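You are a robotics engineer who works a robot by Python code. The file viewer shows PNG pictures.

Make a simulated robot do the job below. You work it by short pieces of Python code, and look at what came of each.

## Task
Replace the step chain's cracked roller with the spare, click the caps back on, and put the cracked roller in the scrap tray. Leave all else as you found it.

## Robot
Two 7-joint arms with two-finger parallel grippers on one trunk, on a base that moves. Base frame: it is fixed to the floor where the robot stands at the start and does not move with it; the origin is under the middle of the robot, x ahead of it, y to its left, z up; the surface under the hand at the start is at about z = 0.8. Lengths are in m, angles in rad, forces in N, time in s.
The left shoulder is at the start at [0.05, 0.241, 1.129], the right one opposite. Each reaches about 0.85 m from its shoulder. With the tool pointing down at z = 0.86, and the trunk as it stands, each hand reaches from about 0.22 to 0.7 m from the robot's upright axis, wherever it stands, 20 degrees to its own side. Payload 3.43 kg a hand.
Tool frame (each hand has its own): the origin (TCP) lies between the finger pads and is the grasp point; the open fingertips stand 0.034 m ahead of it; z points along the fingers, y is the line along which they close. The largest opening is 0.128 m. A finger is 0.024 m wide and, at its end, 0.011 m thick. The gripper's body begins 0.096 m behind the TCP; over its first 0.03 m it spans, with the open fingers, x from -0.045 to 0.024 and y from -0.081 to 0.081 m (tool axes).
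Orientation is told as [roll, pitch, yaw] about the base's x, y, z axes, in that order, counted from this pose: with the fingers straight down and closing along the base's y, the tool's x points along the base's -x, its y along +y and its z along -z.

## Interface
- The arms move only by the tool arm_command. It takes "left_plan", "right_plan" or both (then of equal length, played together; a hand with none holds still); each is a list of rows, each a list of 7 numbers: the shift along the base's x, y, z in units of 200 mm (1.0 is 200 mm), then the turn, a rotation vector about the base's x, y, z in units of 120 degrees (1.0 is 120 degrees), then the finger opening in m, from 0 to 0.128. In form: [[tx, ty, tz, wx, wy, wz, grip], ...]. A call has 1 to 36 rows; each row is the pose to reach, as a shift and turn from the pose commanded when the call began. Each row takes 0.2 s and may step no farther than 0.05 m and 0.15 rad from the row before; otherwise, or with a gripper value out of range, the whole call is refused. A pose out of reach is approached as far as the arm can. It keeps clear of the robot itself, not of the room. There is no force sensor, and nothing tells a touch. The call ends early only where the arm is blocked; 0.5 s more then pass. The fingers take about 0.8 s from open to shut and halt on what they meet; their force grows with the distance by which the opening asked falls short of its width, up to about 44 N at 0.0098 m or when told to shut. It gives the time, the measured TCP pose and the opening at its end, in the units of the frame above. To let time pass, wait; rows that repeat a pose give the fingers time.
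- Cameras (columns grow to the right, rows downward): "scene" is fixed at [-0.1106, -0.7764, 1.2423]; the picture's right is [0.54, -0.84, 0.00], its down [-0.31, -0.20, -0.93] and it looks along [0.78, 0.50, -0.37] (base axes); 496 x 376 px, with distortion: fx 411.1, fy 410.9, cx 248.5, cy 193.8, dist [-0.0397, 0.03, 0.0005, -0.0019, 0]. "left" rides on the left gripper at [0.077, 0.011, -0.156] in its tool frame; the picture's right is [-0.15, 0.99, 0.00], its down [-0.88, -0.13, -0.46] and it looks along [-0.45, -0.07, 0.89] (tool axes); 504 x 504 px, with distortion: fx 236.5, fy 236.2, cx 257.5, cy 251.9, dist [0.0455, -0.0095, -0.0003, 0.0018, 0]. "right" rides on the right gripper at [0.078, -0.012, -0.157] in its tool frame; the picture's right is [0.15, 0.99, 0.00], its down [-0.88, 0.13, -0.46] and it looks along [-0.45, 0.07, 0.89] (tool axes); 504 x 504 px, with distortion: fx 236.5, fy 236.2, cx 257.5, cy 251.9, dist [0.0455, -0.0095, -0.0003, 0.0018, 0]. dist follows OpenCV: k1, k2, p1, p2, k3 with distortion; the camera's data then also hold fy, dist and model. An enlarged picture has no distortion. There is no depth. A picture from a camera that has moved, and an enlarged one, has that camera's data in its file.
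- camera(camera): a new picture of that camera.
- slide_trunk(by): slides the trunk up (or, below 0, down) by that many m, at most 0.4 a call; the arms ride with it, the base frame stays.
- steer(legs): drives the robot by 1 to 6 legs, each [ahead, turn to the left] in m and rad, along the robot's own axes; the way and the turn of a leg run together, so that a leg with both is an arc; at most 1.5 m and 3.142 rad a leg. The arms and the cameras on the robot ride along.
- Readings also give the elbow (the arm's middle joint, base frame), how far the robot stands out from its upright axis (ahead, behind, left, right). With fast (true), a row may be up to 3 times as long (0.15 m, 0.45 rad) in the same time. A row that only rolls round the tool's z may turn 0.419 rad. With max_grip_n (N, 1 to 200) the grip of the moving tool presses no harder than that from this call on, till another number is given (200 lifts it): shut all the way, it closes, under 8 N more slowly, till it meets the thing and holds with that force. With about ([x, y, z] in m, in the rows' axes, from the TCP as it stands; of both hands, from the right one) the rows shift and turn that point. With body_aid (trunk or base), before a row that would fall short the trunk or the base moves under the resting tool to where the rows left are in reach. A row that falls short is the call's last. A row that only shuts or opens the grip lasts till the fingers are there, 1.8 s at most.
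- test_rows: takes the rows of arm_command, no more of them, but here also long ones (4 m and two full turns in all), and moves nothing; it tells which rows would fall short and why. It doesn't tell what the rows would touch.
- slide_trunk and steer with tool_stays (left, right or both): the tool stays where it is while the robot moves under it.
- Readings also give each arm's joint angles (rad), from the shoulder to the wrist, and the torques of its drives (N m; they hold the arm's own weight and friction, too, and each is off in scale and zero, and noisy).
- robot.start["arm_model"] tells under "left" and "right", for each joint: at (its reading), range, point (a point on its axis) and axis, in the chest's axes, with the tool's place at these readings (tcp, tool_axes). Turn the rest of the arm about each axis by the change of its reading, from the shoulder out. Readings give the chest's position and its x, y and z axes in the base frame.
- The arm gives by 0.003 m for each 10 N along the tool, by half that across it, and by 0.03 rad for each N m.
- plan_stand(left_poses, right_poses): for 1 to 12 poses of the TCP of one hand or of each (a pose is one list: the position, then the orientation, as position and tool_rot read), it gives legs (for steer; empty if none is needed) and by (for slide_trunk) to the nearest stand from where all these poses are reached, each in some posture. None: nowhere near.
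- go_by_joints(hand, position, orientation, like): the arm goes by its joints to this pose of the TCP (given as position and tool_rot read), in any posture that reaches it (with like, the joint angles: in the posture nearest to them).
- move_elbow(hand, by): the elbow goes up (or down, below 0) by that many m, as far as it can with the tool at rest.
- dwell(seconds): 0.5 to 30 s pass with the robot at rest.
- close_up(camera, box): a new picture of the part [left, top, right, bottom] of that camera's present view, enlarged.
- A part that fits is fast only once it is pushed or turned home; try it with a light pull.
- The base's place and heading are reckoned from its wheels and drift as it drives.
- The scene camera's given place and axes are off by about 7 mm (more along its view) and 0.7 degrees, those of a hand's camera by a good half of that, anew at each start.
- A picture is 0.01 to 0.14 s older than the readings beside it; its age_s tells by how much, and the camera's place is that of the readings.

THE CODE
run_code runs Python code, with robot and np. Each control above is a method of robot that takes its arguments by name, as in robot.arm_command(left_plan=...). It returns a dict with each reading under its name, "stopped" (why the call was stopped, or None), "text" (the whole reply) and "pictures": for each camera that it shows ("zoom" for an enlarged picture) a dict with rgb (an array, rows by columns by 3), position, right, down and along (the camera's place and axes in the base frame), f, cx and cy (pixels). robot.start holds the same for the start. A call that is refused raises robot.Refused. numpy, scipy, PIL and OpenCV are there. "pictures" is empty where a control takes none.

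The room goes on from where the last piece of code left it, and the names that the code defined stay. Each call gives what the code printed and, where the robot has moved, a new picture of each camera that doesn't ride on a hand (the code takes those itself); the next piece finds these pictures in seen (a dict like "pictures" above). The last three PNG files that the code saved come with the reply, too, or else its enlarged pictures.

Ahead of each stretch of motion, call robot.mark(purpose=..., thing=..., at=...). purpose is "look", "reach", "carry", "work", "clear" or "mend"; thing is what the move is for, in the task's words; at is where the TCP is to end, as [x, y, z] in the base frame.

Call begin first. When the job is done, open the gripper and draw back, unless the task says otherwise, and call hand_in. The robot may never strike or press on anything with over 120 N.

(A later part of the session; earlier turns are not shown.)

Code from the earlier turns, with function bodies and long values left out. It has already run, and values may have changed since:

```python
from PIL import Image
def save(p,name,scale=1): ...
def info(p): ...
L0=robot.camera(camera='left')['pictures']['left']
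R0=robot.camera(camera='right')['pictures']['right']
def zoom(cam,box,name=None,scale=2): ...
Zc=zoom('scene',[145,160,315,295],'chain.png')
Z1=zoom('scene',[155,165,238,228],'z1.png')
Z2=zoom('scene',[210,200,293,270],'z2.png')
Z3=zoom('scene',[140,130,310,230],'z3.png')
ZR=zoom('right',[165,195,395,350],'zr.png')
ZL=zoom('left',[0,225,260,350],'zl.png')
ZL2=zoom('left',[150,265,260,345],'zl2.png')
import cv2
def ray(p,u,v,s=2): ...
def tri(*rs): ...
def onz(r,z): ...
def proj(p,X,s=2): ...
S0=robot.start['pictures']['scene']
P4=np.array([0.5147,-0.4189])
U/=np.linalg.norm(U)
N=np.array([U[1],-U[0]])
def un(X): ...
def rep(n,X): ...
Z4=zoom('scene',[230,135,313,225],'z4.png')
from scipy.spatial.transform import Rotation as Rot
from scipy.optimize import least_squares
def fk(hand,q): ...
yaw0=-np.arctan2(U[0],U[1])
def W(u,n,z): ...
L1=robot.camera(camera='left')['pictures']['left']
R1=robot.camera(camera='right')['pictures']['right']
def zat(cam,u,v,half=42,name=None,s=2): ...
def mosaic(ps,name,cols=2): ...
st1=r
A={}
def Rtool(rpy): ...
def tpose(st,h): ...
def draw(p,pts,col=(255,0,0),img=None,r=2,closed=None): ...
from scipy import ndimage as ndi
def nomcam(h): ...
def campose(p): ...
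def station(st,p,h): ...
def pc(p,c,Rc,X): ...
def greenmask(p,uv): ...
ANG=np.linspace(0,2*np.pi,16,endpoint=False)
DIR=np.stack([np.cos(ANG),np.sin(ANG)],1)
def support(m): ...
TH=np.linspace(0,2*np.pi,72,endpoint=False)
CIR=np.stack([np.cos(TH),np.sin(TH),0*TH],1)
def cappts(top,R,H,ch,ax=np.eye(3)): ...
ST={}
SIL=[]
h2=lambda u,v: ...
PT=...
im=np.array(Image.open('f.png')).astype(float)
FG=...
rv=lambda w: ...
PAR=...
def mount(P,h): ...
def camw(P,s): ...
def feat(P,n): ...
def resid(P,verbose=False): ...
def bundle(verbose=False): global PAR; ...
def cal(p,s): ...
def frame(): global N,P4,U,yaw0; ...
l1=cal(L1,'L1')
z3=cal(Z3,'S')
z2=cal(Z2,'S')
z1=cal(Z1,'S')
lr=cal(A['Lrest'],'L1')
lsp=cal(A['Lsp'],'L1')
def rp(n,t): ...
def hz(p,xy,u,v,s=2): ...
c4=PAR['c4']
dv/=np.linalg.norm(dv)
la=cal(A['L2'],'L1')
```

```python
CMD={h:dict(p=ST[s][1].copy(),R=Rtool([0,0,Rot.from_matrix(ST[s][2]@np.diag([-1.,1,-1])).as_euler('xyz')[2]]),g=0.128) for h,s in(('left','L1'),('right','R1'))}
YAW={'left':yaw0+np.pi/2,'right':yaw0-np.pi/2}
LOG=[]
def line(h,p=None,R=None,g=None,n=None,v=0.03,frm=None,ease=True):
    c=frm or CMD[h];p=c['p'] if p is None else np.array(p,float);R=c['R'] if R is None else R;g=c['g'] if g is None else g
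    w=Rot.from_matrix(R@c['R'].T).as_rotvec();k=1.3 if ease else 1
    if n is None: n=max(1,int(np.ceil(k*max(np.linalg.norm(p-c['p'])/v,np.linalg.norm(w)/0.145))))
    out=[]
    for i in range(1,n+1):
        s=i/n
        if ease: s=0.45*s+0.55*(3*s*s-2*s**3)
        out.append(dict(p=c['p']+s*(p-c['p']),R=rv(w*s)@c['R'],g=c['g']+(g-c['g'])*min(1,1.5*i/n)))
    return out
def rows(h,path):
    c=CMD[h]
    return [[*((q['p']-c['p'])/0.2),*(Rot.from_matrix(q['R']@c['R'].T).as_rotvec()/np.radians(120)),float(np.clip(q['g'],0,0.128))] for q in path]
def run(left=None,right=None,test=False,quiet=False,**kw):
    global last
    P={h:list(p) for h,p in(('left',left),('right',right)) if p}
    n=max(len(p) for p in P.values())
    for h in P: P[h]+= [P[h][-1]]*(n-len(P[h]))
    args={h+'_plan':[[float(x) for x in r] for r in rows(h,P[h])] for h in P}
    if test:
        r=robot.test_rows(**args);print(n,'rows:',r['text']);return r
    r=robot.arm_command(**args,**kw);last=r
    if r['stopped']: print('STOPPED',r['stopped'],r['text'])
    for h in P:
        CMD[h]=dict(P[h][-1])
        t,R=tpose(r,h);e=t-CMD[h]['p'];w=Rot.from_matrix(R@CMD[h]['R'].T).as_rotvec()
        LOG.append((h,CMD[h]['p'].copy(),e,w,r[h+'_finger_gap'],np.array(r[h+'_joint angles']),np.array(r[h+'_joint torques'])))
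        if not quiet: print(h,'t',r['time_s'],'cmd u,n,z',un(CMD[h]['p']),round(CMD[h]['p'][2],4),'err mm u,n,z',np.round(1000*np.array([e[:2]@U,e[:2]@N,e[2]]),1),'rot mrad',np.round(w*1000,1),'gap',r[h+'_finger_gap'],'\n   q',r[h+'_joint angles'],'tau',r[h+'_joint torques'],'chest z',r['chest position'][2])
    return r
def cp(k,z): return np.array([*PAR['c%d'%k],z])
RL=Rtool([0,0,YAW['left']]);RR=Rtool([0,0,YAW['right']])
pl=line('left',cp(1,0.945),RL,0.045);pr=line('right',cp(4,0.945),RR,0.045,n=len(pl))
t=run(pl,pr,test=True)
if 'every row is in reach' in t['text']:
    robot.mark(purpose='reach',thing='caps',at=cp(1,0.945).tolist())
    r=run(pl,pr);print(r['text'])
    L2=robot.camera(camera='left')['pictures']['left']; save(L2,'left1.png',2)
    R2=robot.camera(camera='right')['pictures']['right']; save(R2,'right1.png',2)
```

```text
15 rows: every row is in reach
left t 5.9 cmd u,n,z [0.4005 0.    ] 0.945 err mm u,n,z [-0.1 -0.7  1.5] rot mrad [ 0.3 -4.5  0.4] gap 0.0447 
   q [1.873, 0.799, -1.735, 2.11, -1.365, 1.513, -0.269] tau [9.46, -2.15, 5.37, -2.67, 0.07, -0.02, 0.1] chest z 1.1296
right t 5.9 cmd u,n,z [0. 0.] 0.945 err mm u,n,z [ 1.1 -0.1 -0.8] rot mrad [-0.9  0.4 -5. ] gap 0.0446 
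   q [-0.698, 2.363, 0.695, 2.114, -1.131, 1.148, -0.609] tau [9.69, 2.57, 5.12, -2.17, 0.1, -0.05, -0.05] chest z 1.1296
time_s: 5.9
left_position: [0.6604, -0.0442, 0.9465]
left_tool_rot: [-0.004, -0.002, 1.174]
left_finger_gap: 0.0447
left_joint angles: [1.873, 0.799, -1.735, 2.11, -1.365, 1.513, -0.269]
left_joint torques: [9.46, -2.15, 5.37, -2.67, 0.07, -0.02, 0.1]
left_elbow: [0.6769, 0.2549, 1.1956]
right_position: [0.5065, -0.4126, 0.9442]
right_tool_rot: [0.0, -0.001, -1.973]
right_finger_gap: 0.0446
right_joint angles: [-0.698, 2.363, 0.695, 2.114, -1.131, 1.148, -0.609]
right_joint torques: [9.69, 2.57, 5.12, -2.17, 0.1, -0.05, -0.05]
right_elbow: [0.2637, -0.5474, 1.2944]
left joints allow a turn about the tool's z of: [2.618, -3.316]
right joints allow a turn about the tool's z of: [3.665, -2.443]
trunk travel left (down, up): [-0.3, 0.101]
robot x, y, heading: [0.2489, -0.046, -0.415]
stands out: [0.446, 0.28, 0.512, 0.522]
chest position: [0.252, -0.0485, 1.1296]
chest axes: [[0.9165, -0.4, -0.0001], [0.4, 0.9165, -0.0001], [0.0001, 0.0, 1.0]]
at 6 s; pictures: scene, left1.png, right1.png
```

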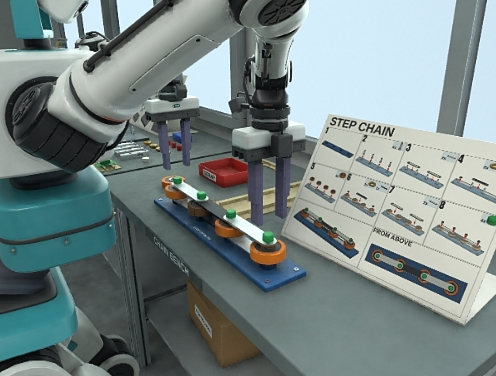

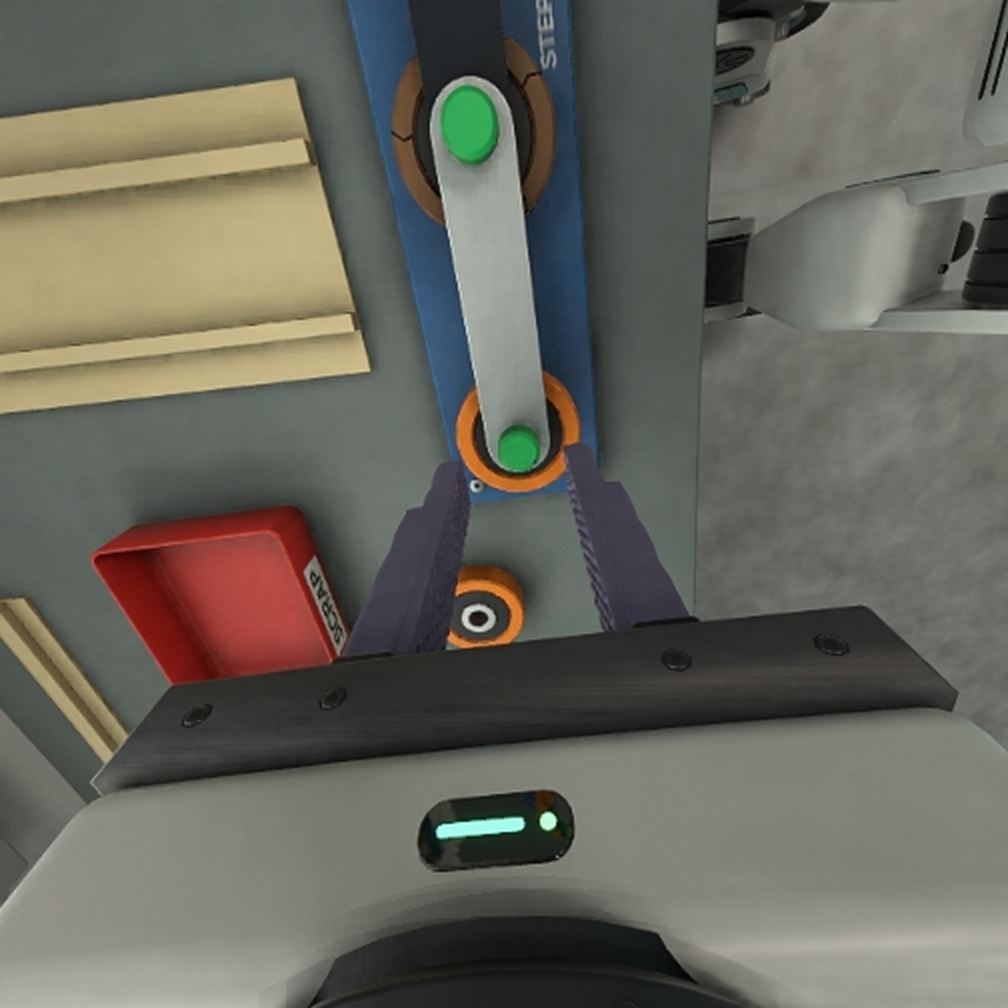

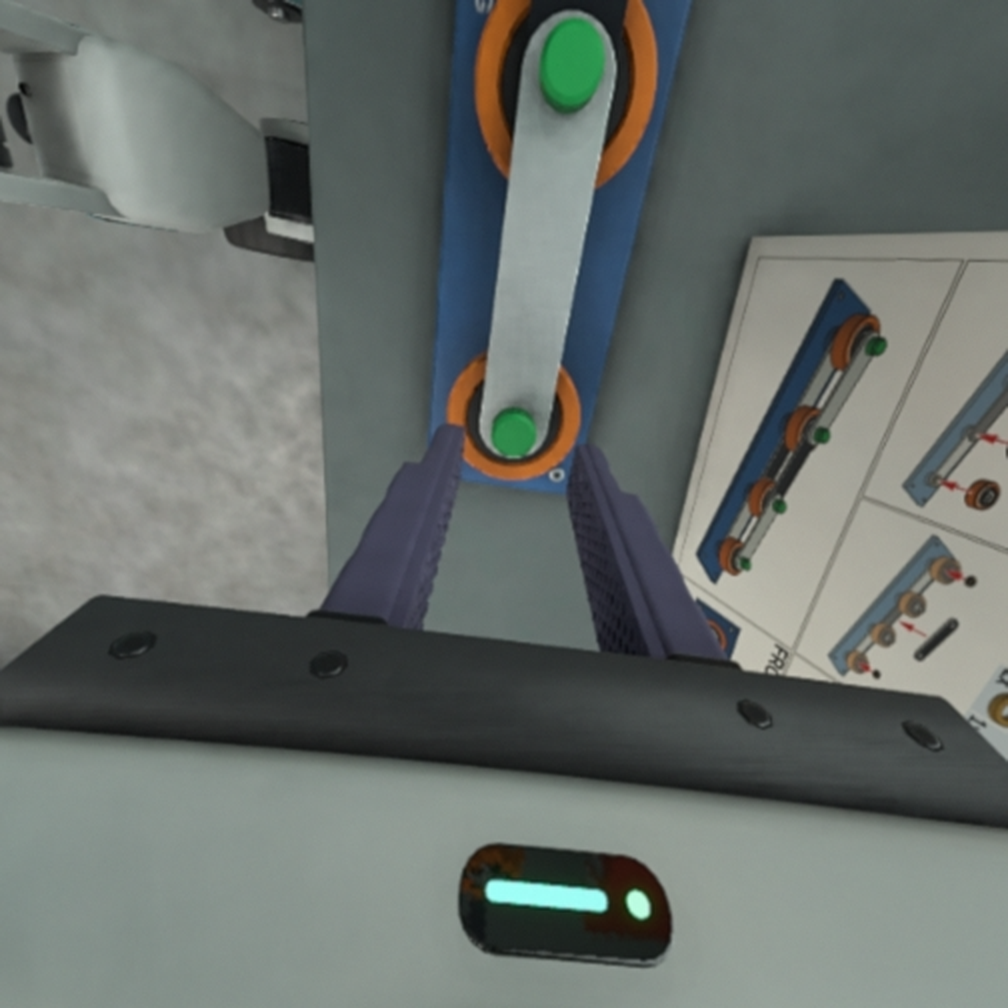

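```python
st2=last
ST['L2']=('left',*station(st2,L2,'left'),1);ST['R2']=('right',*station(st2,R2,'right'),1)
B={}
B['L1']=zat('left',259,240);B['L2']=zat('left',235,62);B['R4']=zat('right',257,230);B['R3']=zat('right',286,42)
mosaic([B['L1'],B['L2'],B['R4'],B['R3']],'m1.png')
B['Lsp']=zat('left',240,305);B['Lrest']=zat('left',140,115,80);B['S4']=zat('scene',268,228);B['S1']=zat('scene',178,172)
mosaic([B['Lsp'],B['Lrest'],B['S4'],B['S1']],'m2.png')
```

```text
at 6 s; pictures: m1.png, m2.png
```

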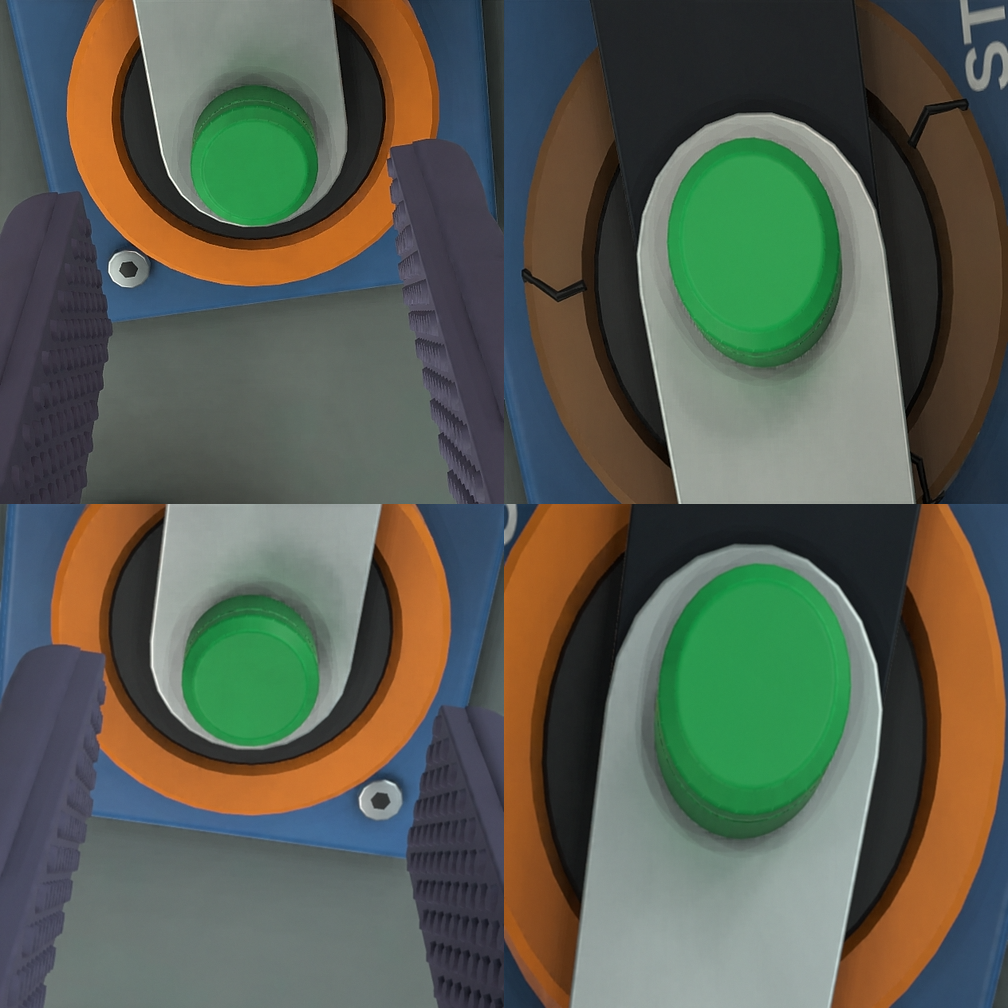

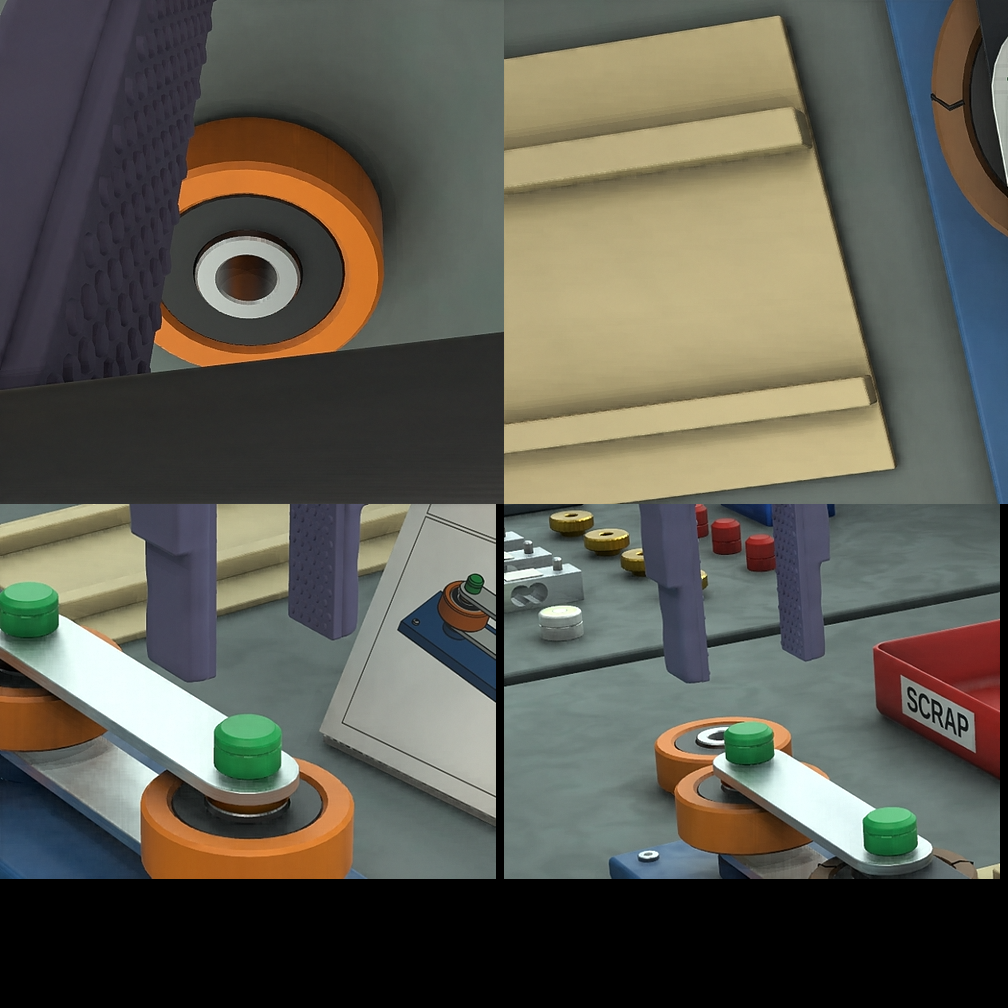

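```python
for s,p,k,uv in [('L2',B['L1'],1,(254,157)),('L2',B['L2'],2,(250,250)),('R2',B['R4'],4,(250,168)),('R2',B['R3'],3,(250,195))]:
    SIL.append((s,p,k,support(greenmask(p,uv))))
PT+=[('L2',B['L1'],'s1b',(128,269.5)),('R2',B['R4'],'s4b',(381,296.5)),('L2',B['Lsp'],'sp',(247,278)),('L1',A['Lsp'],'sp',(271.5,262)),('S',Z1,'sp',h2(217,168)),
     ('L2',B['Lrest'],'rc2',(391,467)),('L1',A['Lrest'],'rc2',(429,36.5)),('L2',B['Lrest'],'rc1',(276,16)),('L1',A['Lrest'],'rc1',(36.5,88.5))]
PAR['sp']=np.array([0.7684,0.0744,0.8208]);PAR['rc2']=np.array([0.727,-0.1143,0.803]);PAR['rc1']=np.array([0.670,-0.24,0.803])
FG+=[('left',B['L1'],0.0448,-1,1,(81,192)),('left',B['L1'],0.0448,1,1,(388,146)),('right',B['R4'],0.0448,-1,1,(105,149)),('right',B['R4'],0.0448,1,1,(438,202))]
SF=[('R2',B['S4'],0.0448,1,-1,(334,135)),('R2',B['S4'],0.0448,1,1,(289,115)),('L2',B['S1'],0.0448,-1,1,(302,157)),('L2',B['S1'],0.0448,-1,-1,(279,147))]
resid0=resid
def toolw(P,s):
    h,t,R,ep=ST[s];d=P['st'+s];return t+d[:3],rv(d[3:])@R
def resid(P,verbose=False):
    out=[resid0(P,verbose)];cs=camw(P,'S')
    for s,p,g,sy,sx,uv in SF:
        t,R=toolw(P,s);e=pc(p,*cs,t+R@np.array([sx*P['pad'][0],sy*(g/2+P['pad'][1]),0.034]))[0]-uv;out.append(e/1.5)
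        if verbose: print('SF',s,np.round(e,1))
    return np.concatenate(out)
bundle(True)
print([np.linalg.norm(PAR['c%d'%k]-PAR['c%d'%(k+1)]) for k in (1,2,3)])
frame();print(yaw0)
for h,s,k in(('left','L2',1),('right','R2',4)):
    t,R=toolw(PAR,s);print(h,'cap top in tool',R.T@(cp(k,PAR['zc'][0])-t),'tool-cmd',t-CMD[h]['p'])
```

```text
L1 1 [ 0.2  0.2  0.2 -0.5 -0.3 -1.1  2.2  2.3  0.4 -0.6  0.2  0.3  0.1 -0.2
  0.7  0.3]
L1 2 [ 0.2 -0.1 -0.4 -0.3 -0.1 -0.2 -0.2 -0.2 -0.3 -0.4 -0.2 -0.4  1.2  2.9
  0.4  0.1]
L1 3 [ 0.6 -0.2 -0.1 -0.6 -0.1 -0.4  0.  -0.2  0.1 -0.5 -0.1 -0.4  0.9  0.6
  0.1 -0. ]
L1 4 [-0.6 -0.6 -0.4 -0.2  1.   0.1  0.2 -0.2  1.1  1.3  1.   0.9  0.9  0.4
 -0.4 -2.5]
R1 4 [ 0.5  0.4  0.6  0.3  1.1 -0.2  0.1  1.3  0.4 -0.3 -0.4 -0.5  0.7  0.6
  0.5  0.1]
R1 3 [-0.7 -0.8 -0.9 -1.5 -1.  -1.7  0.3 -0.5 -0.9 -1.2 -0.6 -0.7  0.1  0.4
 -0.8 -0.9]
S 1 [ 1.2  1.3  1.8  0.4  0.4  0.7  1.4  0.4 -0.3 -0.7 -0.6  0.6  0.2  1.2
  1.9  2. ]
S 2 [ 0.8  1.1  1.3  0.4  0.2  0.5  0.9  0.5  0.5 -0.2 -0.1 -0.5  0.2  0.5
  0.8  0.8]
S 3 [ 0.8  0.8  1.7 -0.2 -2.   0.5  1.3  0.7 -0.2 -0.5  0.2  0.3 -0.4  0.2
  0.7  0.4]
S 4 [ 0.4  1.4 -1.5 -4.3 -0.5  0.2  1.   0.1 -0.8 -0.8 -0.3 -1.1 -0.4 -0.3
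  0.1  0.3]
R0 4 [ 1.8  0.6  1.1  0.6  1.2  1.   1.1  0.4 -0.   0.4  1.   0.1  0.6  0.1
  0.8  1.1]
R0 3 [ 0.3 -0.8 -0.2  0.4  1.6  0.9  0.7  0.2  0.4  0.7  0.6  0.1  0.5  0.3
  1.5  1.3]
L0 3 [ 0.4  0.7  0.9  0.4  1.1 -0.   0.1 -0.3  0.  -0.3  0.1 -0.2  0.2 -0.2
  0.2  0.5]
L2 1 [-0.2 -0.2  0.1 -0.1  0.3 -0.  -0.1 -0.6 -0.9 -0.1 -0.2 -0.7 -0.8 -0.5
 -0.2  0.5]
L2 2 [-0.3  4.  -0.3 -0.7 -0.6 -0.6 -0.1 -0.3  0.2  0.3  0.7  0.1  0.1 -0.6
 -0.7 -1.5]
R2 4 [ 0.7  0.4  0.7 -0.   0.2 -0.6 -0.4 -1.  -0.7  1.4  0.7 -0.1  0.2  0.1
  0.6  0.6]
R2 3 [-0.8 -1.6  3.4  0.3 -0.6 -1.1 -0.8 -0.6 -0.1 -0.5 -0.2 -0.2 -0.3 -0.3
  0.1 -0.7]
L1 s1f [0.2 0.1]
L1 s1b [0.3 0.4]
R1 s4f [-0.4 -1.3]
R1 s4b [0.5 0.8]
S s1f [-0.1  0.1]
S s4f [-0.6  0.3]
S s4b [-0.5 -0.6]
L0 s1f [-0.3 -0.2]
L0 s1b [-0.   0.1]
R0 s4f [ 0.1 -0.5]
R0 s4b [ 0.  -0.1]
L1 s4f [0.7 2.9]
L2 s1b [ 0.4 -0.3]
R2 s4b [-0.4  1. ]
L2 sp [ 0.1 -0.2]
L1 sp [0.1 0.3]
S sp [-0.4 -0.1]
L2 rc2 [-0.5 -0.1]
L1 rc2 [ 0.1 -0.4]
L2 rc1 [-0.3  0.3]
L1 rc1 [-0.4 -0.3]
left 0.128 -1 1 [ 0.5 -0.3]
left 0.128 -1 -1 [ 0.8 -0.8]
left 0.128 1 1 [-1.8  0.8]
left 0.128 1 -1 [-0.2  1.6]
right 0.128 -1 1 [-0.8  1.7]
right 0.128 -1 -1 [-0.  -1.4]
right 0.128 1 1 [-0.9 -0.1]
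right 0.128 1 -1 [-1.3  0.1]
left 0.0448 -1 1 [-1.5 -1.6]
left 0.0448 1 1 [1.6 0.7]
right 0.0448 -1 1 [-0.9  1.4]
right 0.0448 1 1 [ 2.  -1.4]
SF R2 [0.5 1.9]
SF R2 [ 0.  -3.2]
SF L2 [-0.7  0.6]
SF L2 [-1.4 -2.3]
cost 38.714772063782355
left [ 0.0076  0.     -0.0065 -0.005   0.0038  0.0011] +- [0.0005 0.0004 0.0007 0.0015 0.0021 0.0015]
right [-0.0039 -0.0005  0.0056  0.0012 -0.0002 -0.0085] +- [0.0006 0.0005 0.0006 0.0022 0.0029 0.0018]
S [ 0.0083  0.0125 -0.004   0.01    0.0023  0.0025] +- [0.0032 0.0017 0.0033 0.0022 0.0042 0.0023]
ep [-0.0014  0.0032 -0.008 ] +- [0.001  0.0012 0.0028]
capdim [0.0109 0.0129 0.0013] +- [0.0001 0.0008 0.0009]
pad [0.0119 0.0008] +- [0.0001 0.0002]
zc [0.8808] +- [0.001]
zs [0.8137] +- [0.0007]
c1 [ 0.6596 -0.0434] +- [0.0005 0.0006]
c2 [ 0.6081 -0.1666] +- [0.0004 0.0005]
c3 [ 0.5567 -0.2894] +- [0.0004 0.0005]
c4 [ 0.5052 -0.4126] +- [0.0005 0.0005]
s1f [0.6447 0.0114] +- [0.0006 0.0007]
s1b [ 0.7093 -0.0154] +- [0.0006 0.0007]
s4f [ 0.455  -0.4406] +- [0.0006 0.0006]
s4b [ 0.5199 -0.4675] +- [0.0006 0.0006]
stL0 [ 0.0001 -0.0001 -0.     -0.0001 -0.      0.0001] +- [0.0005 0.0005 0.0005 0.001  0.001  0.001 ]
stR0 [-0.0001  0.0001 -0.      0.0001  0.0001  0.    ] +- [0.0005 0.0005 0.0005 0.001  0.001  0.001 ]
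stL1 [-0.0003  0.0005  0.0005  0.     -0.0001 -0.0003] +- [0.0004 0.0006 0.0005 0.0009 0.001  0.0009]
stR1 [-0.0005  0.0004 -0.      0.0001  0.0003  0.0004] +- [0.0006 0.0006 0.0004 0.001  0.001  0.001 ]
sp [0.7665 0.0756 0.824 ] +- [0.0009 0.0011 0.0012]
rc2 [ 0.7277 -0.1133  0.798 ] +- [0.0023 0.0006 0.0069]
rc1 [ 0.669 -0.24   0.803] +- [0.0022 0.0048 0.0127]
stL2 [ 0.0002 -0.0005 -0.0003 -0.0002  0.0001  0.0006] +- [0.0004 0.0006 0.0004 0.001  0.001  0.001 ]
stR2 [ 0.0005 -0.0006 -0.     -0.0005  0.0001 -0.0003] +- [0.0005 0.0005 0.0004 0.0011 0.001  0.001 ]
[np.float64(0.13348538458640455), np.float64(0.1331612632777888), np.float64(0.1335059660597505)]
-0.39611362982715564
left cap top in tool [-0.0003  0.0016  0.0647] tool-cmd [-0.0004  0.      0.0005]
right cap top in tool [ 0.0007 -0.0015  0.0635] tool-cmd [ 0.0001 -0.0002 -0.0007]
at 6 s; pictures: none, as the robot has not moved
```

```python
ZG=0.9035
robot.mark(purpose='reach',thing='caps',at=cp(1,ZG).tolist())
pl=line('left',cp(1,ZG-0.0005)+[0.0003,0,0],g=0.034,n=4);pr=line('right',cp(4,ZG+0.0005),g=0.034,n=4)
r=run(pl,pr)
def snap(h,name,boxes):
    ps=[zat(h,*b) for b in boxes];ST[name]=(h,*station(last,ps[0],h),1);return ps
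C={}
C['L1'],C['L2']=snap('left','L3',[(259,255),(235,42)]);C['R4'],C['R3']=snap('right','R3',[(257,245),(286,42)])
C['S4']=zat('scene',268,235);C['S1']=zat('scene',178,180)
mosaic([C['L1'],C['R4'],C['S1'],C['S4']],'m1.png')
def tcam(p,h):
    c,R=mount(PAR,h);q=dict(p);q['position']=c;q['right'],q['down'],q['along']=R.T;return q
def captool(p,h,uv,z0=0.023,fixz=False):
    m=greenmask(p,uv);sup=support(m);c,R=mount(PAR,h)
    def f(x):
        X=cappts(np.array([x[0],x[1],z0 if fixz else x[2]]),*PAR['capdim'],ax=np.diag([-1.,1,-1]))
        return (pc(p,c,R,X)@DIR.T).max(0)-sup
    s=least_squares(f,[0,0,z0],x_scale=1e-3,loss='soft_l1');return s.x,np.round(s.fun,1)
print(captool(C['L1'],'left',(252,252)));print(captool(C['R4'],'right',(252,252)))
```

```text
left t 7.3 cmd u,n,z [0.4003 0.0003] 0.903 err mm u,n,z [ 0.   0.2 -0.4] rot mrad [ 1.2 -4.9 -1.6] gap 0.0393 
   q [1.787, 0.801, -1.784, 2.129, -1.475, 1.447, -0.251] tau [9.68, -1.04, 5.7, -1.86, 0.04, -0.03, 0.19] chest z 1.1296
right t 7.3 cmd u,n,z [0. 0.] 0.904 err mm u,n,z [ 0.8  0.3 -1.6] rot mrad [-2.8  1.2  1. ] gap 0.0344 
   q [-0.778, 2.388, 0.644, 2.136, -1.223, 1.044, -0.564] tau [10.0, 2.22, 5.31, -1.51, 0.04, -0.06, -0.01] chest z 1.1296
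(array([0.0009, 0.0002, 0.0214]), array([ 0.2,  0.1,  0.2, -0.9,  0.1, -0.9,  0.2,  0.3, -0.1,  2.2,  0.1,
       -0.6, -0.4, -0.7, -0.1,  3.7]))
(array([0.    , 0.0007, 0.0227]), array([ 0.7,  0.2,  0.6,  0. , -0.4, -0.8,  0.1, -0.2, -0.3,  7.7,  0.7,
       -0.9,  0.4, -0.7, -0.5, -0.2]))
at 7 s; pictures: scene, m1.png
```

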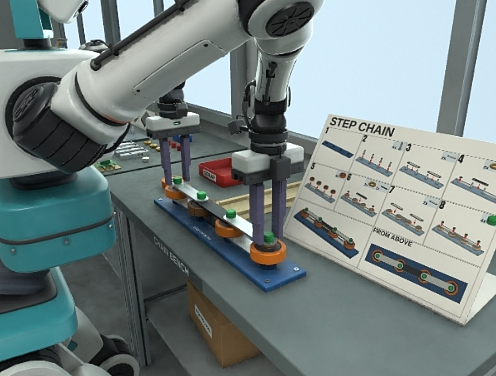

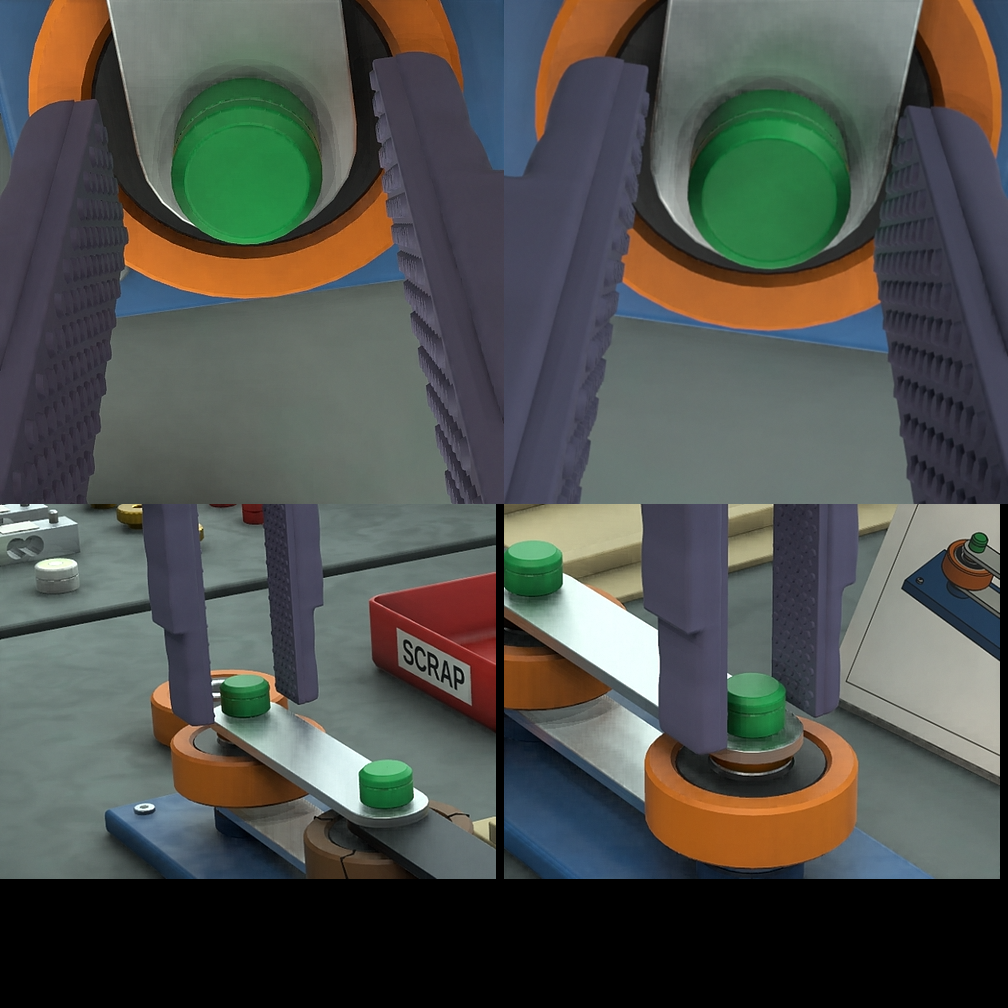

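```python
def hold(h,g=None,n=1):
    c=dict(CMD[h]); 
    if g is not None: c['g']=g
    return [c]*n
def line(h,p=None,R=None,g=None,n=None,v=0.03,frm=None,ease=True):
    c=frm or CMD[h];p=c['p'] if p is None else np.array(p,float);R=c['R'] if R is None else R;g=c['g'] if g is None else g
    w=Rot.from_matrix(R@c['R'].T).as_rotvec();k=1.3 if ease else 1
    if n is None: n=max(1,int(np.ceil(k*max(np.linalg.norm(p-c['p'])/v,np.linalg.norm(w)/0.145))))
    out=[]
    for i in range(1,n+1):
        s=i/n
        if ease: s=0.45*s+0.55*(3*s*s-2*s**3)
        out.append(dict(p=c['p']+s*(p-c['p']),R=rv(w*s)@c['R'],g=g))
    return out
robot.mark(purpose='reach',thing='caps',at=CMD['left']['p'].tolist())
r=run(hold('left',0.0),hold('right',0.0))
REF={}
REF[1]=dict(cmd=dict(CMD['left']),pic=zat('left',259,255));REF[4]=dict(cmd=dict(CMD['right']),pic=zat('right',257,245))
REF[1]['S']=zat('scene',178,180);REF[4]['S']=zat('scene',268,235)
mosaic([REF[1]['pic'],REF[4]['pic'],REF[1]['S'],REF[4]['S']],'m1.png')
print(captool(REF[1]['pic'],'left',(252,200)));print(captool(REF[4]['pic'],'right',(252,200)))
```

```text
left t 8.1 cmd u,n,z [0.4003 0.0003] 0.903 err mm u,n,z [ 0.   0.2 -0.3] rot mrad [ 2.  -3.  -1.6] gap 0.0205 
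   q [1.787, 0.801, -1.784, 2.129, -1.473, 1.449, -0.251] tau [9.55, -1.18, 4.99, -1.99, -0.15, -0.17, 0.22] chest z 1.1296
right t 8.1 cmd u,n,z [0. 0.] 0.904 err mm u,n,z [ 0.8  0.7 -1.5] rot mrad [-2.8  1.2  1. ] gap 0.0206 
   q [-0.778, 2.388, 0.644, 2.135, -1.223, 1.044, -0.565] tau [8.86, 3.22, 5.15, -1.44, 0.17, 0.06, -0.02] chest z 1.1296
(array([ 0.001 , -0.0002,  0.0212]), array([ 6.5, -0.6,  0.2, -0.8, -0.3,  0.7, -2.4,  0.8, -0.3,  1.2,  0.9,
       -0.4, -0.9, -1.7, -0.2,  7.1]))
(array([0.0005, 0.0004, 0.0217]), array([ -2.1,   3.4,   3.6,   1.5,   0. ,  -1.8,  -1.4,  -2.1,   1.4,
         6.4,   0. ,  -1. ,   1. ,   1.6,  -5.8, -12.4]))
at 8 s; pictures: scene, m1.png
```

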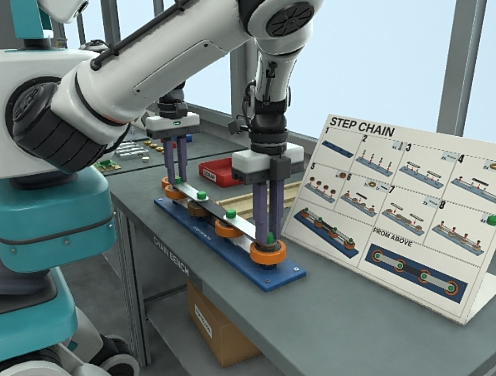

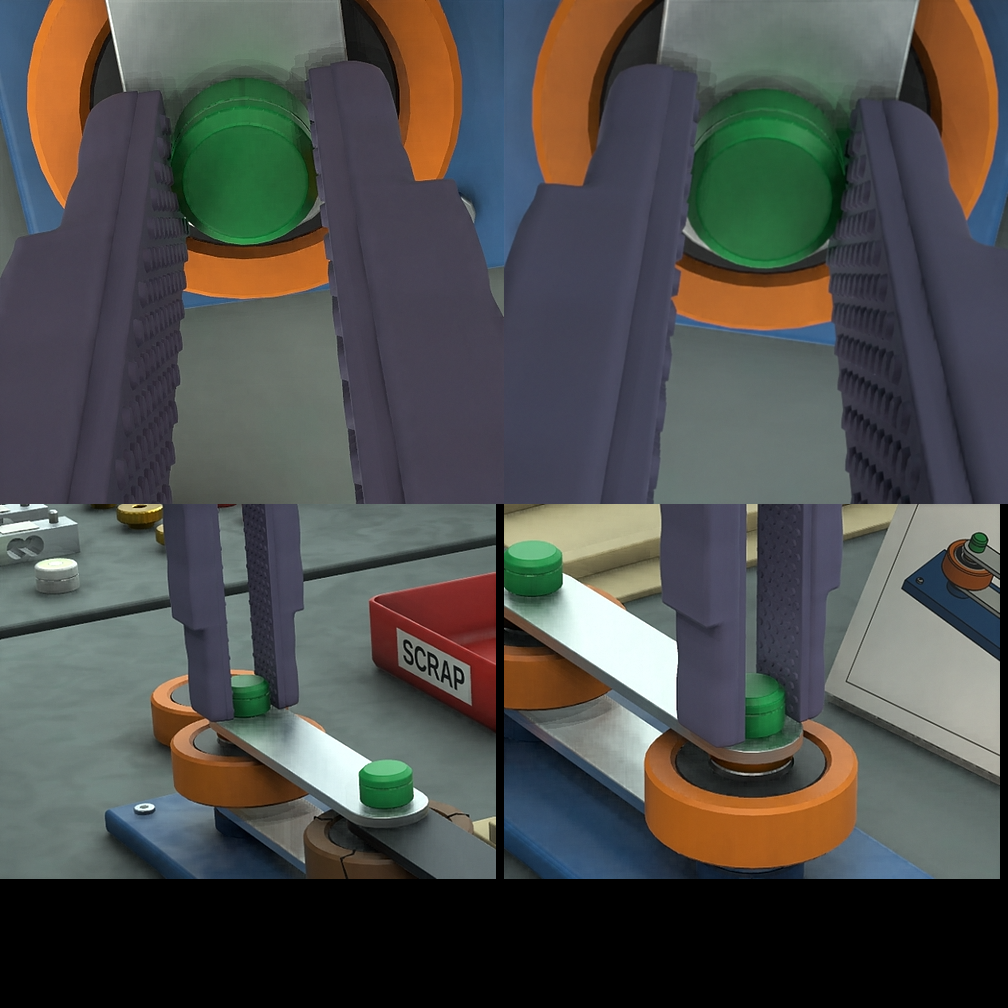

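```python
def ups(h,dzs,g=None):
    c=CMD[h];return [dict(p=c['p']+[0,0,d],R=c['R'],g=c['g'] if g is None else g) for d in dzs]
dz=[0.003,0.006,0.009,0.013,0.019,0.027,0.032]
robot.mark(purpose='work',thing='caps',at=(CMD['left']['p']+[0,0,0.032]).tolist())
r=run(ups('left',dz),ups('right',dz))
D={}
D['L'],=snap('left','L4',[(259,235)]);D['R'],=snap('right','R4',[(257,228)])
D['S1']=zat('scene',178,175);D['S4']=zat('scene',268,228)
mosaic([D['L'],D['R'],D['S1'],D['S4']],'m1.png')
print(captool(D['L'],'left',(252,280)));print(captool(D['R'],'right',(252,280)))
```

```text
left t 9.9 cmd u,n,z [0.4003 0.0003] 0.935 err mm u,n,z [ 0.3 -0.1  0.9] rot mrad [ 1.2 -4.8  0.4] gap 0.0205 
   q [1.868, 0.801, -1.754, 2.117, -1.381, 1.496, -0.267] tau [9.12, -1.11, 5.0, -2.16, -0.04, -0.11, 0.2] chest z 1.1281
right t 9.9 cmd u,n,z [0. 0.] 0.936 err mm u,n,z [ 0.4 -0.5  0. ] rot mrad [-2.8  1.2  1. ] gap 0.0206 
   q [-0.7, 2.368, 0.677, 2.126, -1.141, 1.126, -0.607] tau [9.04, 3.5, 5.59, -2.29, 0.1, 0.0, 0.03] chest z 1.1281
(array([ 0.001 , -0.    ,  0.0215]), array([ 2.5,  0.1, -0.1, -0.6,  0.2, -0.1, -1.5,  1.1, -0.6,  6.3,  1.1,
       -2.3,  0.5, -6.5, -4.1,  8. ]))
(array([-0.0008,  0.0003,  0.0246]), array([ 0.2,  0.2,  0.8, -0.4,  0. , -1.1, -0.7, -0.3,  2.7,  5.2,  1. ,
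       -1.8, -0.6, -0.9, -0.4,  2. ]))
at 10 s; pictures: scene, m1.png
```

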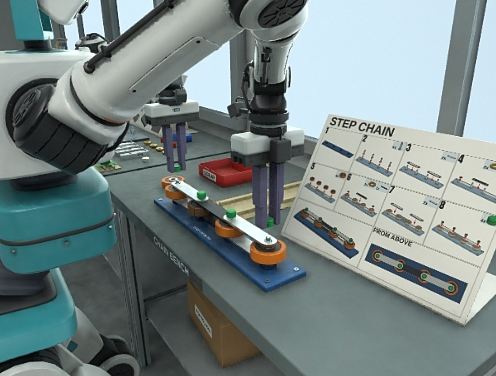

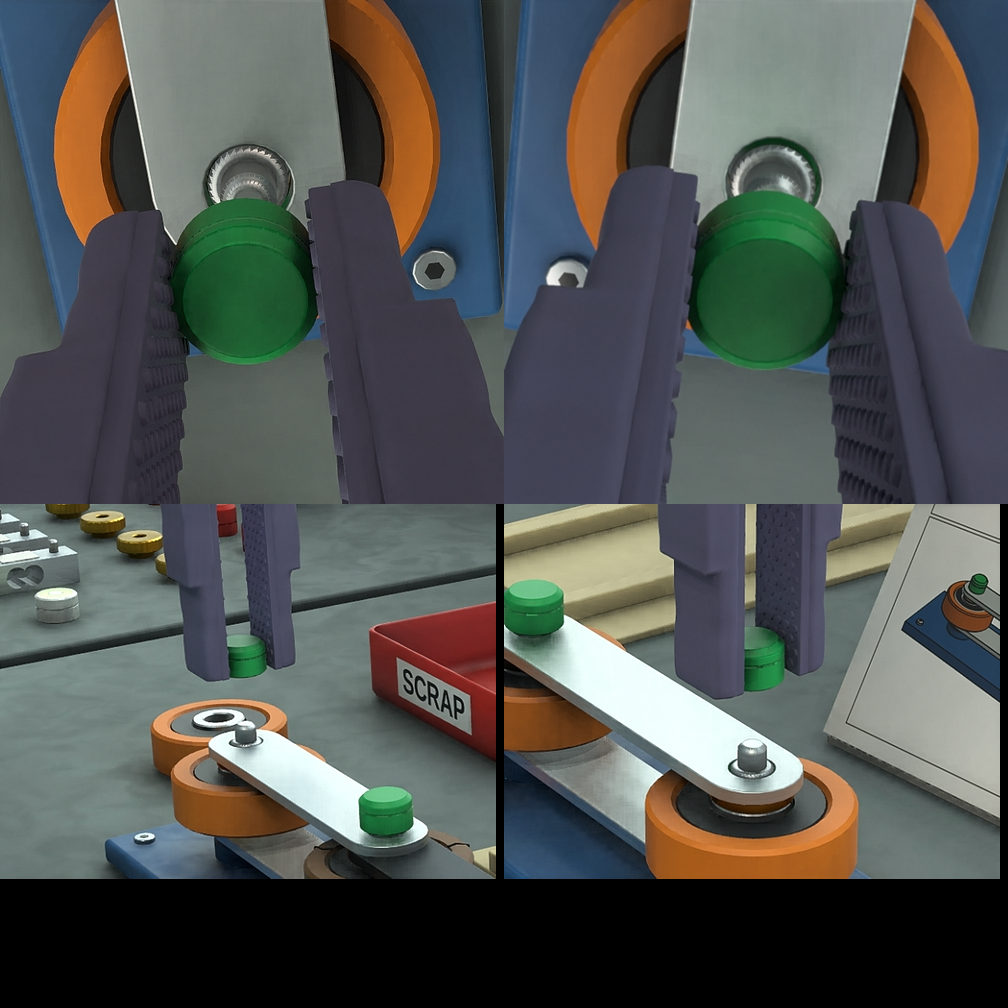

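```python
s4=cal(A['S4'],'S');r4=cal(A['R4'],'R1')
X=tri(ray(s4,460,287,1),ray(r4,27,399,1));print(X)
print('bottom',hz(s4,X[0][:2],461,313,1))
zc_=cal(Zc,'S');X2=tri(ray(zc_,693,711),ray(r4,93,29,1));print(X2,hz(zc_,X2[0][:2],693,735))
print(tri(ray(cal(L2,'L2'),752,238),ray(cal(Z2,'S'),803,367)) if 0 else tri(ray(cal(R2,'R2'),751,238),ray(cal(Z2,'S'),803,367)))
p=zoom('scene',[247,222,289,254],'pin.png')
pz=cal(p,'S');print(info(p))
q=zoom('scene',[215,180,298,243],'rest.png')
```

```text
(array([ 0.5264, -0.4853,  0.8105]), [0.1, 0.1])
bottom 0.8006658093958492
(array([ 0.4367, -0.4482,  0.8113]), [0.4, 0.4]) 0.8021612058629489
(array([ 0.6458, -0.3631,  0.8055]), [0.3, 0.3])
{'position': [-0.1106, -0.7764, 1.2423], 'right': [0.5398, -0.8418, 0.0], 'down': [-0.3102, -0.1989, -0.9296], 'along': [0.7826, 0.5018, -0.3685], 'f': 4799.8, 'cx': 19.8, 'cy': -329.3, 'age_s': 0.112}
at 10 s; pictures: pin.png, rest.png
```

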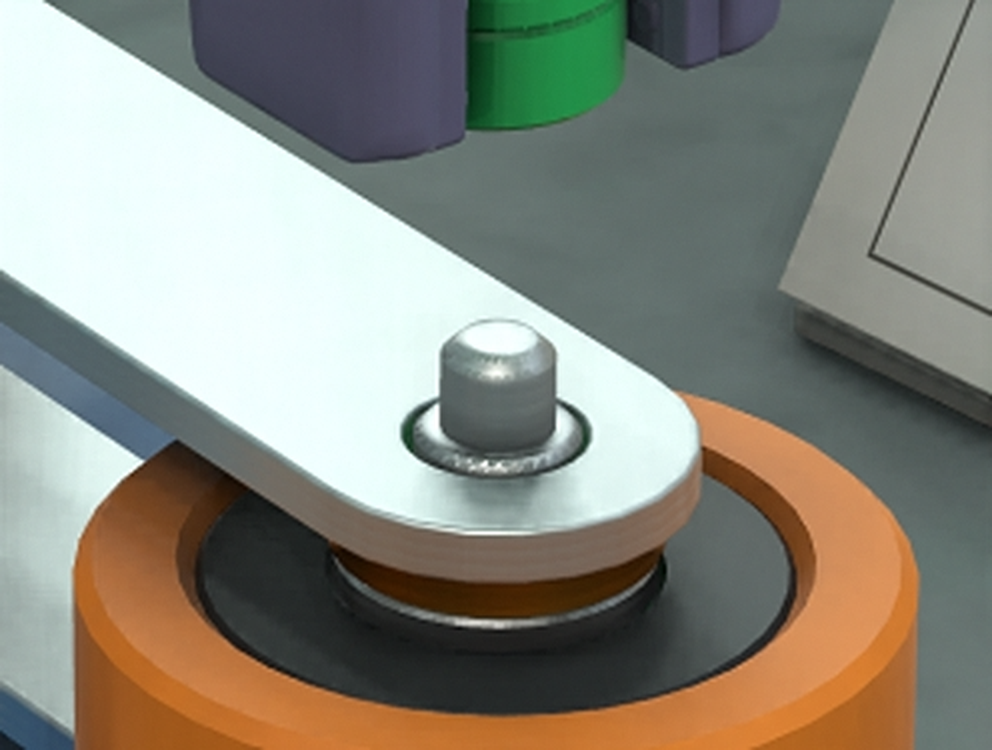

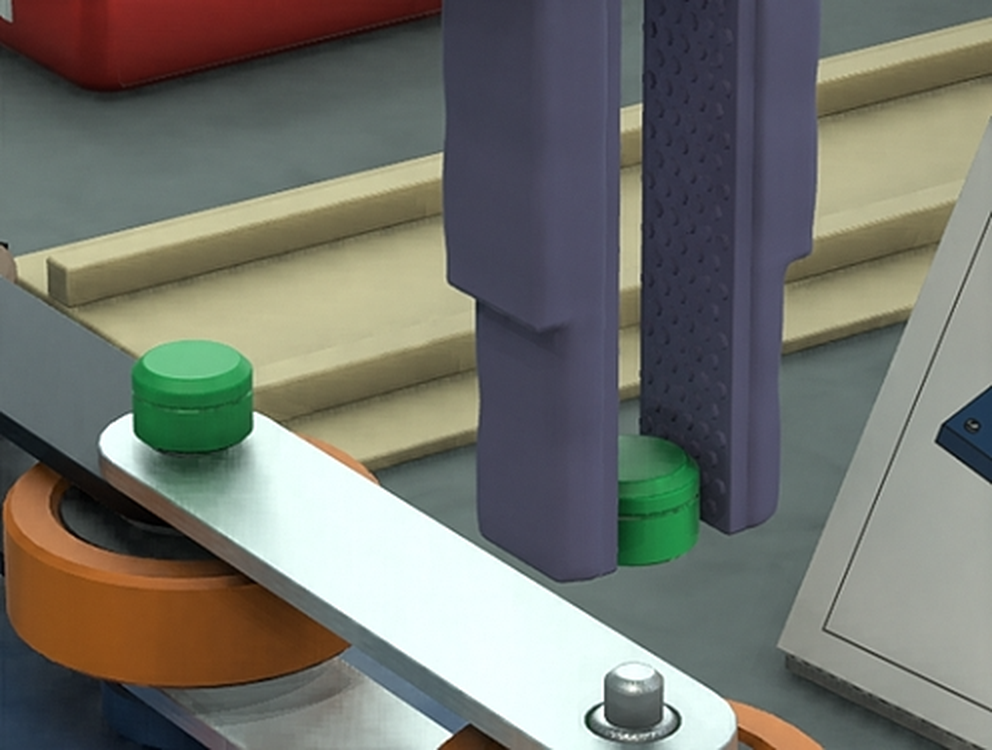

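```python
def crop(p,x,y,w,h,s): return cv2.resize(np.asarray(p['rgb'])[y:y+h,x:x+w],None,fx=s,fy=s,interpolation=cv2.INTER_CUBIC)
S3n=zat('scene',232,222);S2n=zat('scene',205,205)
mosaic([crop(A['S3'],180,95,125,125,4),crop(S3n,180,95,125,125,4),crop(A['S2'],165,85,125,125,4),crop(S2n,165,85,125,125,4)],'m1.png')
```

```text
at 10 s; pictures: m1.png
```

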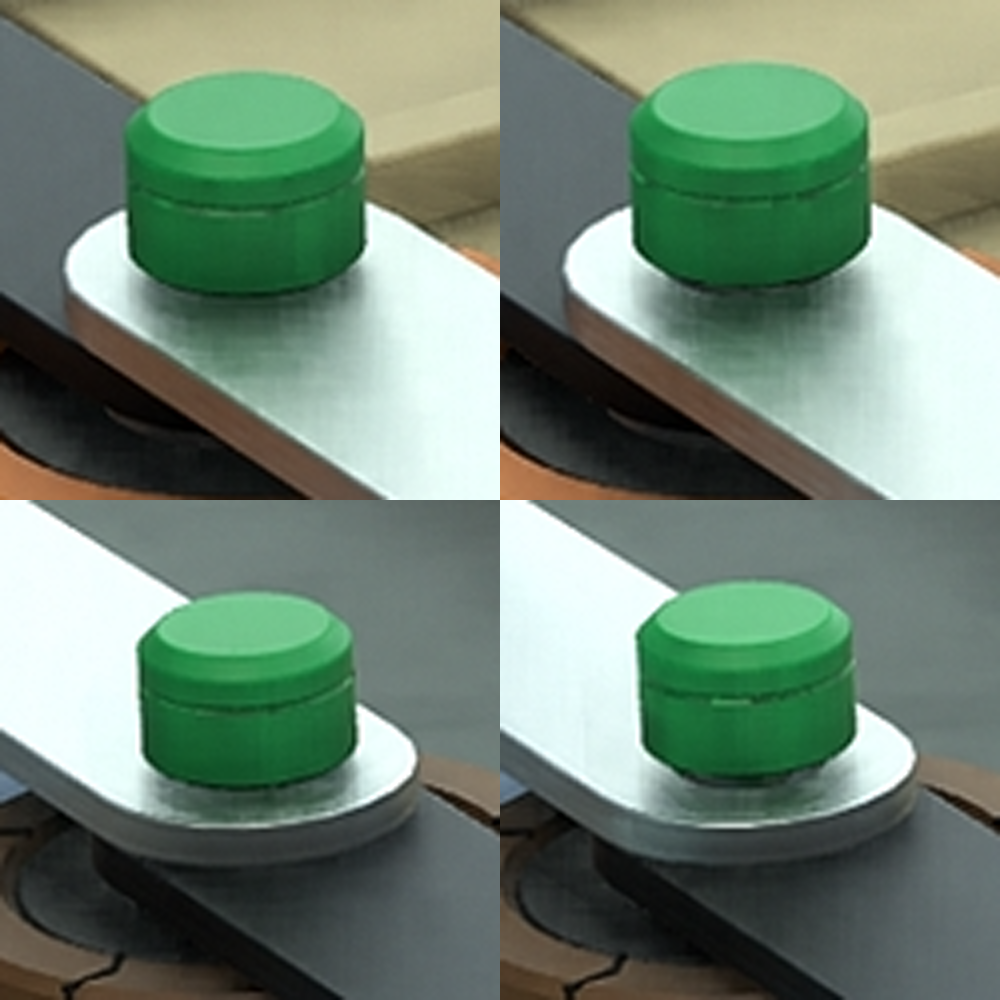

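```python
def capS(p,k):
    c,R=camw(PAR,'S');uv=pc(p,c,R,cp(k,0.875))[0];sup=support(greenmask(p,uv))
    f=lambda x:(pc(p,c,R,cappts(cp(k,x[1])+x[0]*R[:,0],*PAR['capdim']))@DIR.T).max(0)-sup
    s=least_squares(f,[0,0.881],x_scale=1e-3,loss='soft_l1');return np.round(s.x*1000,2)
for n,p,k in [('A3',A['S3'],3),('B',B['S4'],3),('C',C['S4'],3),('grip',REF[4]['S'],3),('D',D['S4'],3),('now',S3n,3),('A2',A['S2'],2),('B',B['S1'],2),('C',C['S1'],2),('grip',REF[1]['S'],2),('D',D['S1'],2),('now',S2n,2)]:
    print(n,k,capS(p,k))
def diff(a,b):
    a=np.asarray(a['rgb']).astype(float).mean(2);b=np.asarray(b['rgb']).astype(float).mean(2)
    return np.stack([a,b,b],2).astype(np.uint8)
Image.fromarray(diff(A['S2'],S2n)).resize((992,750),Image.LANCZOS).save('d1.png')
Image.fromarray(diff(B['S4'],D['S4'])).resize((992,750),Image.LANCZOS).save('d2.png')
```

```text
A3 3 [ -0.11 880.85]
B 3 [ -0.05 880.87]
C 3 [ -0.04 880.8 ]
grip 3 [ -0.02 880.81]
D 3 [  0.32 881.79]
now 3 [  0.24 881.82]
A2 2 [ -0.16 880.93]
B 2 [ -0.35 881.25]
C 2 [ -0.37 881.15]
grip 2 [ -0.36 881.14]
D 2 [ -0.41 882.31]
now 2 [ -0.26 882.12]
at 10 s; pictures: d1.png, d2.png
```

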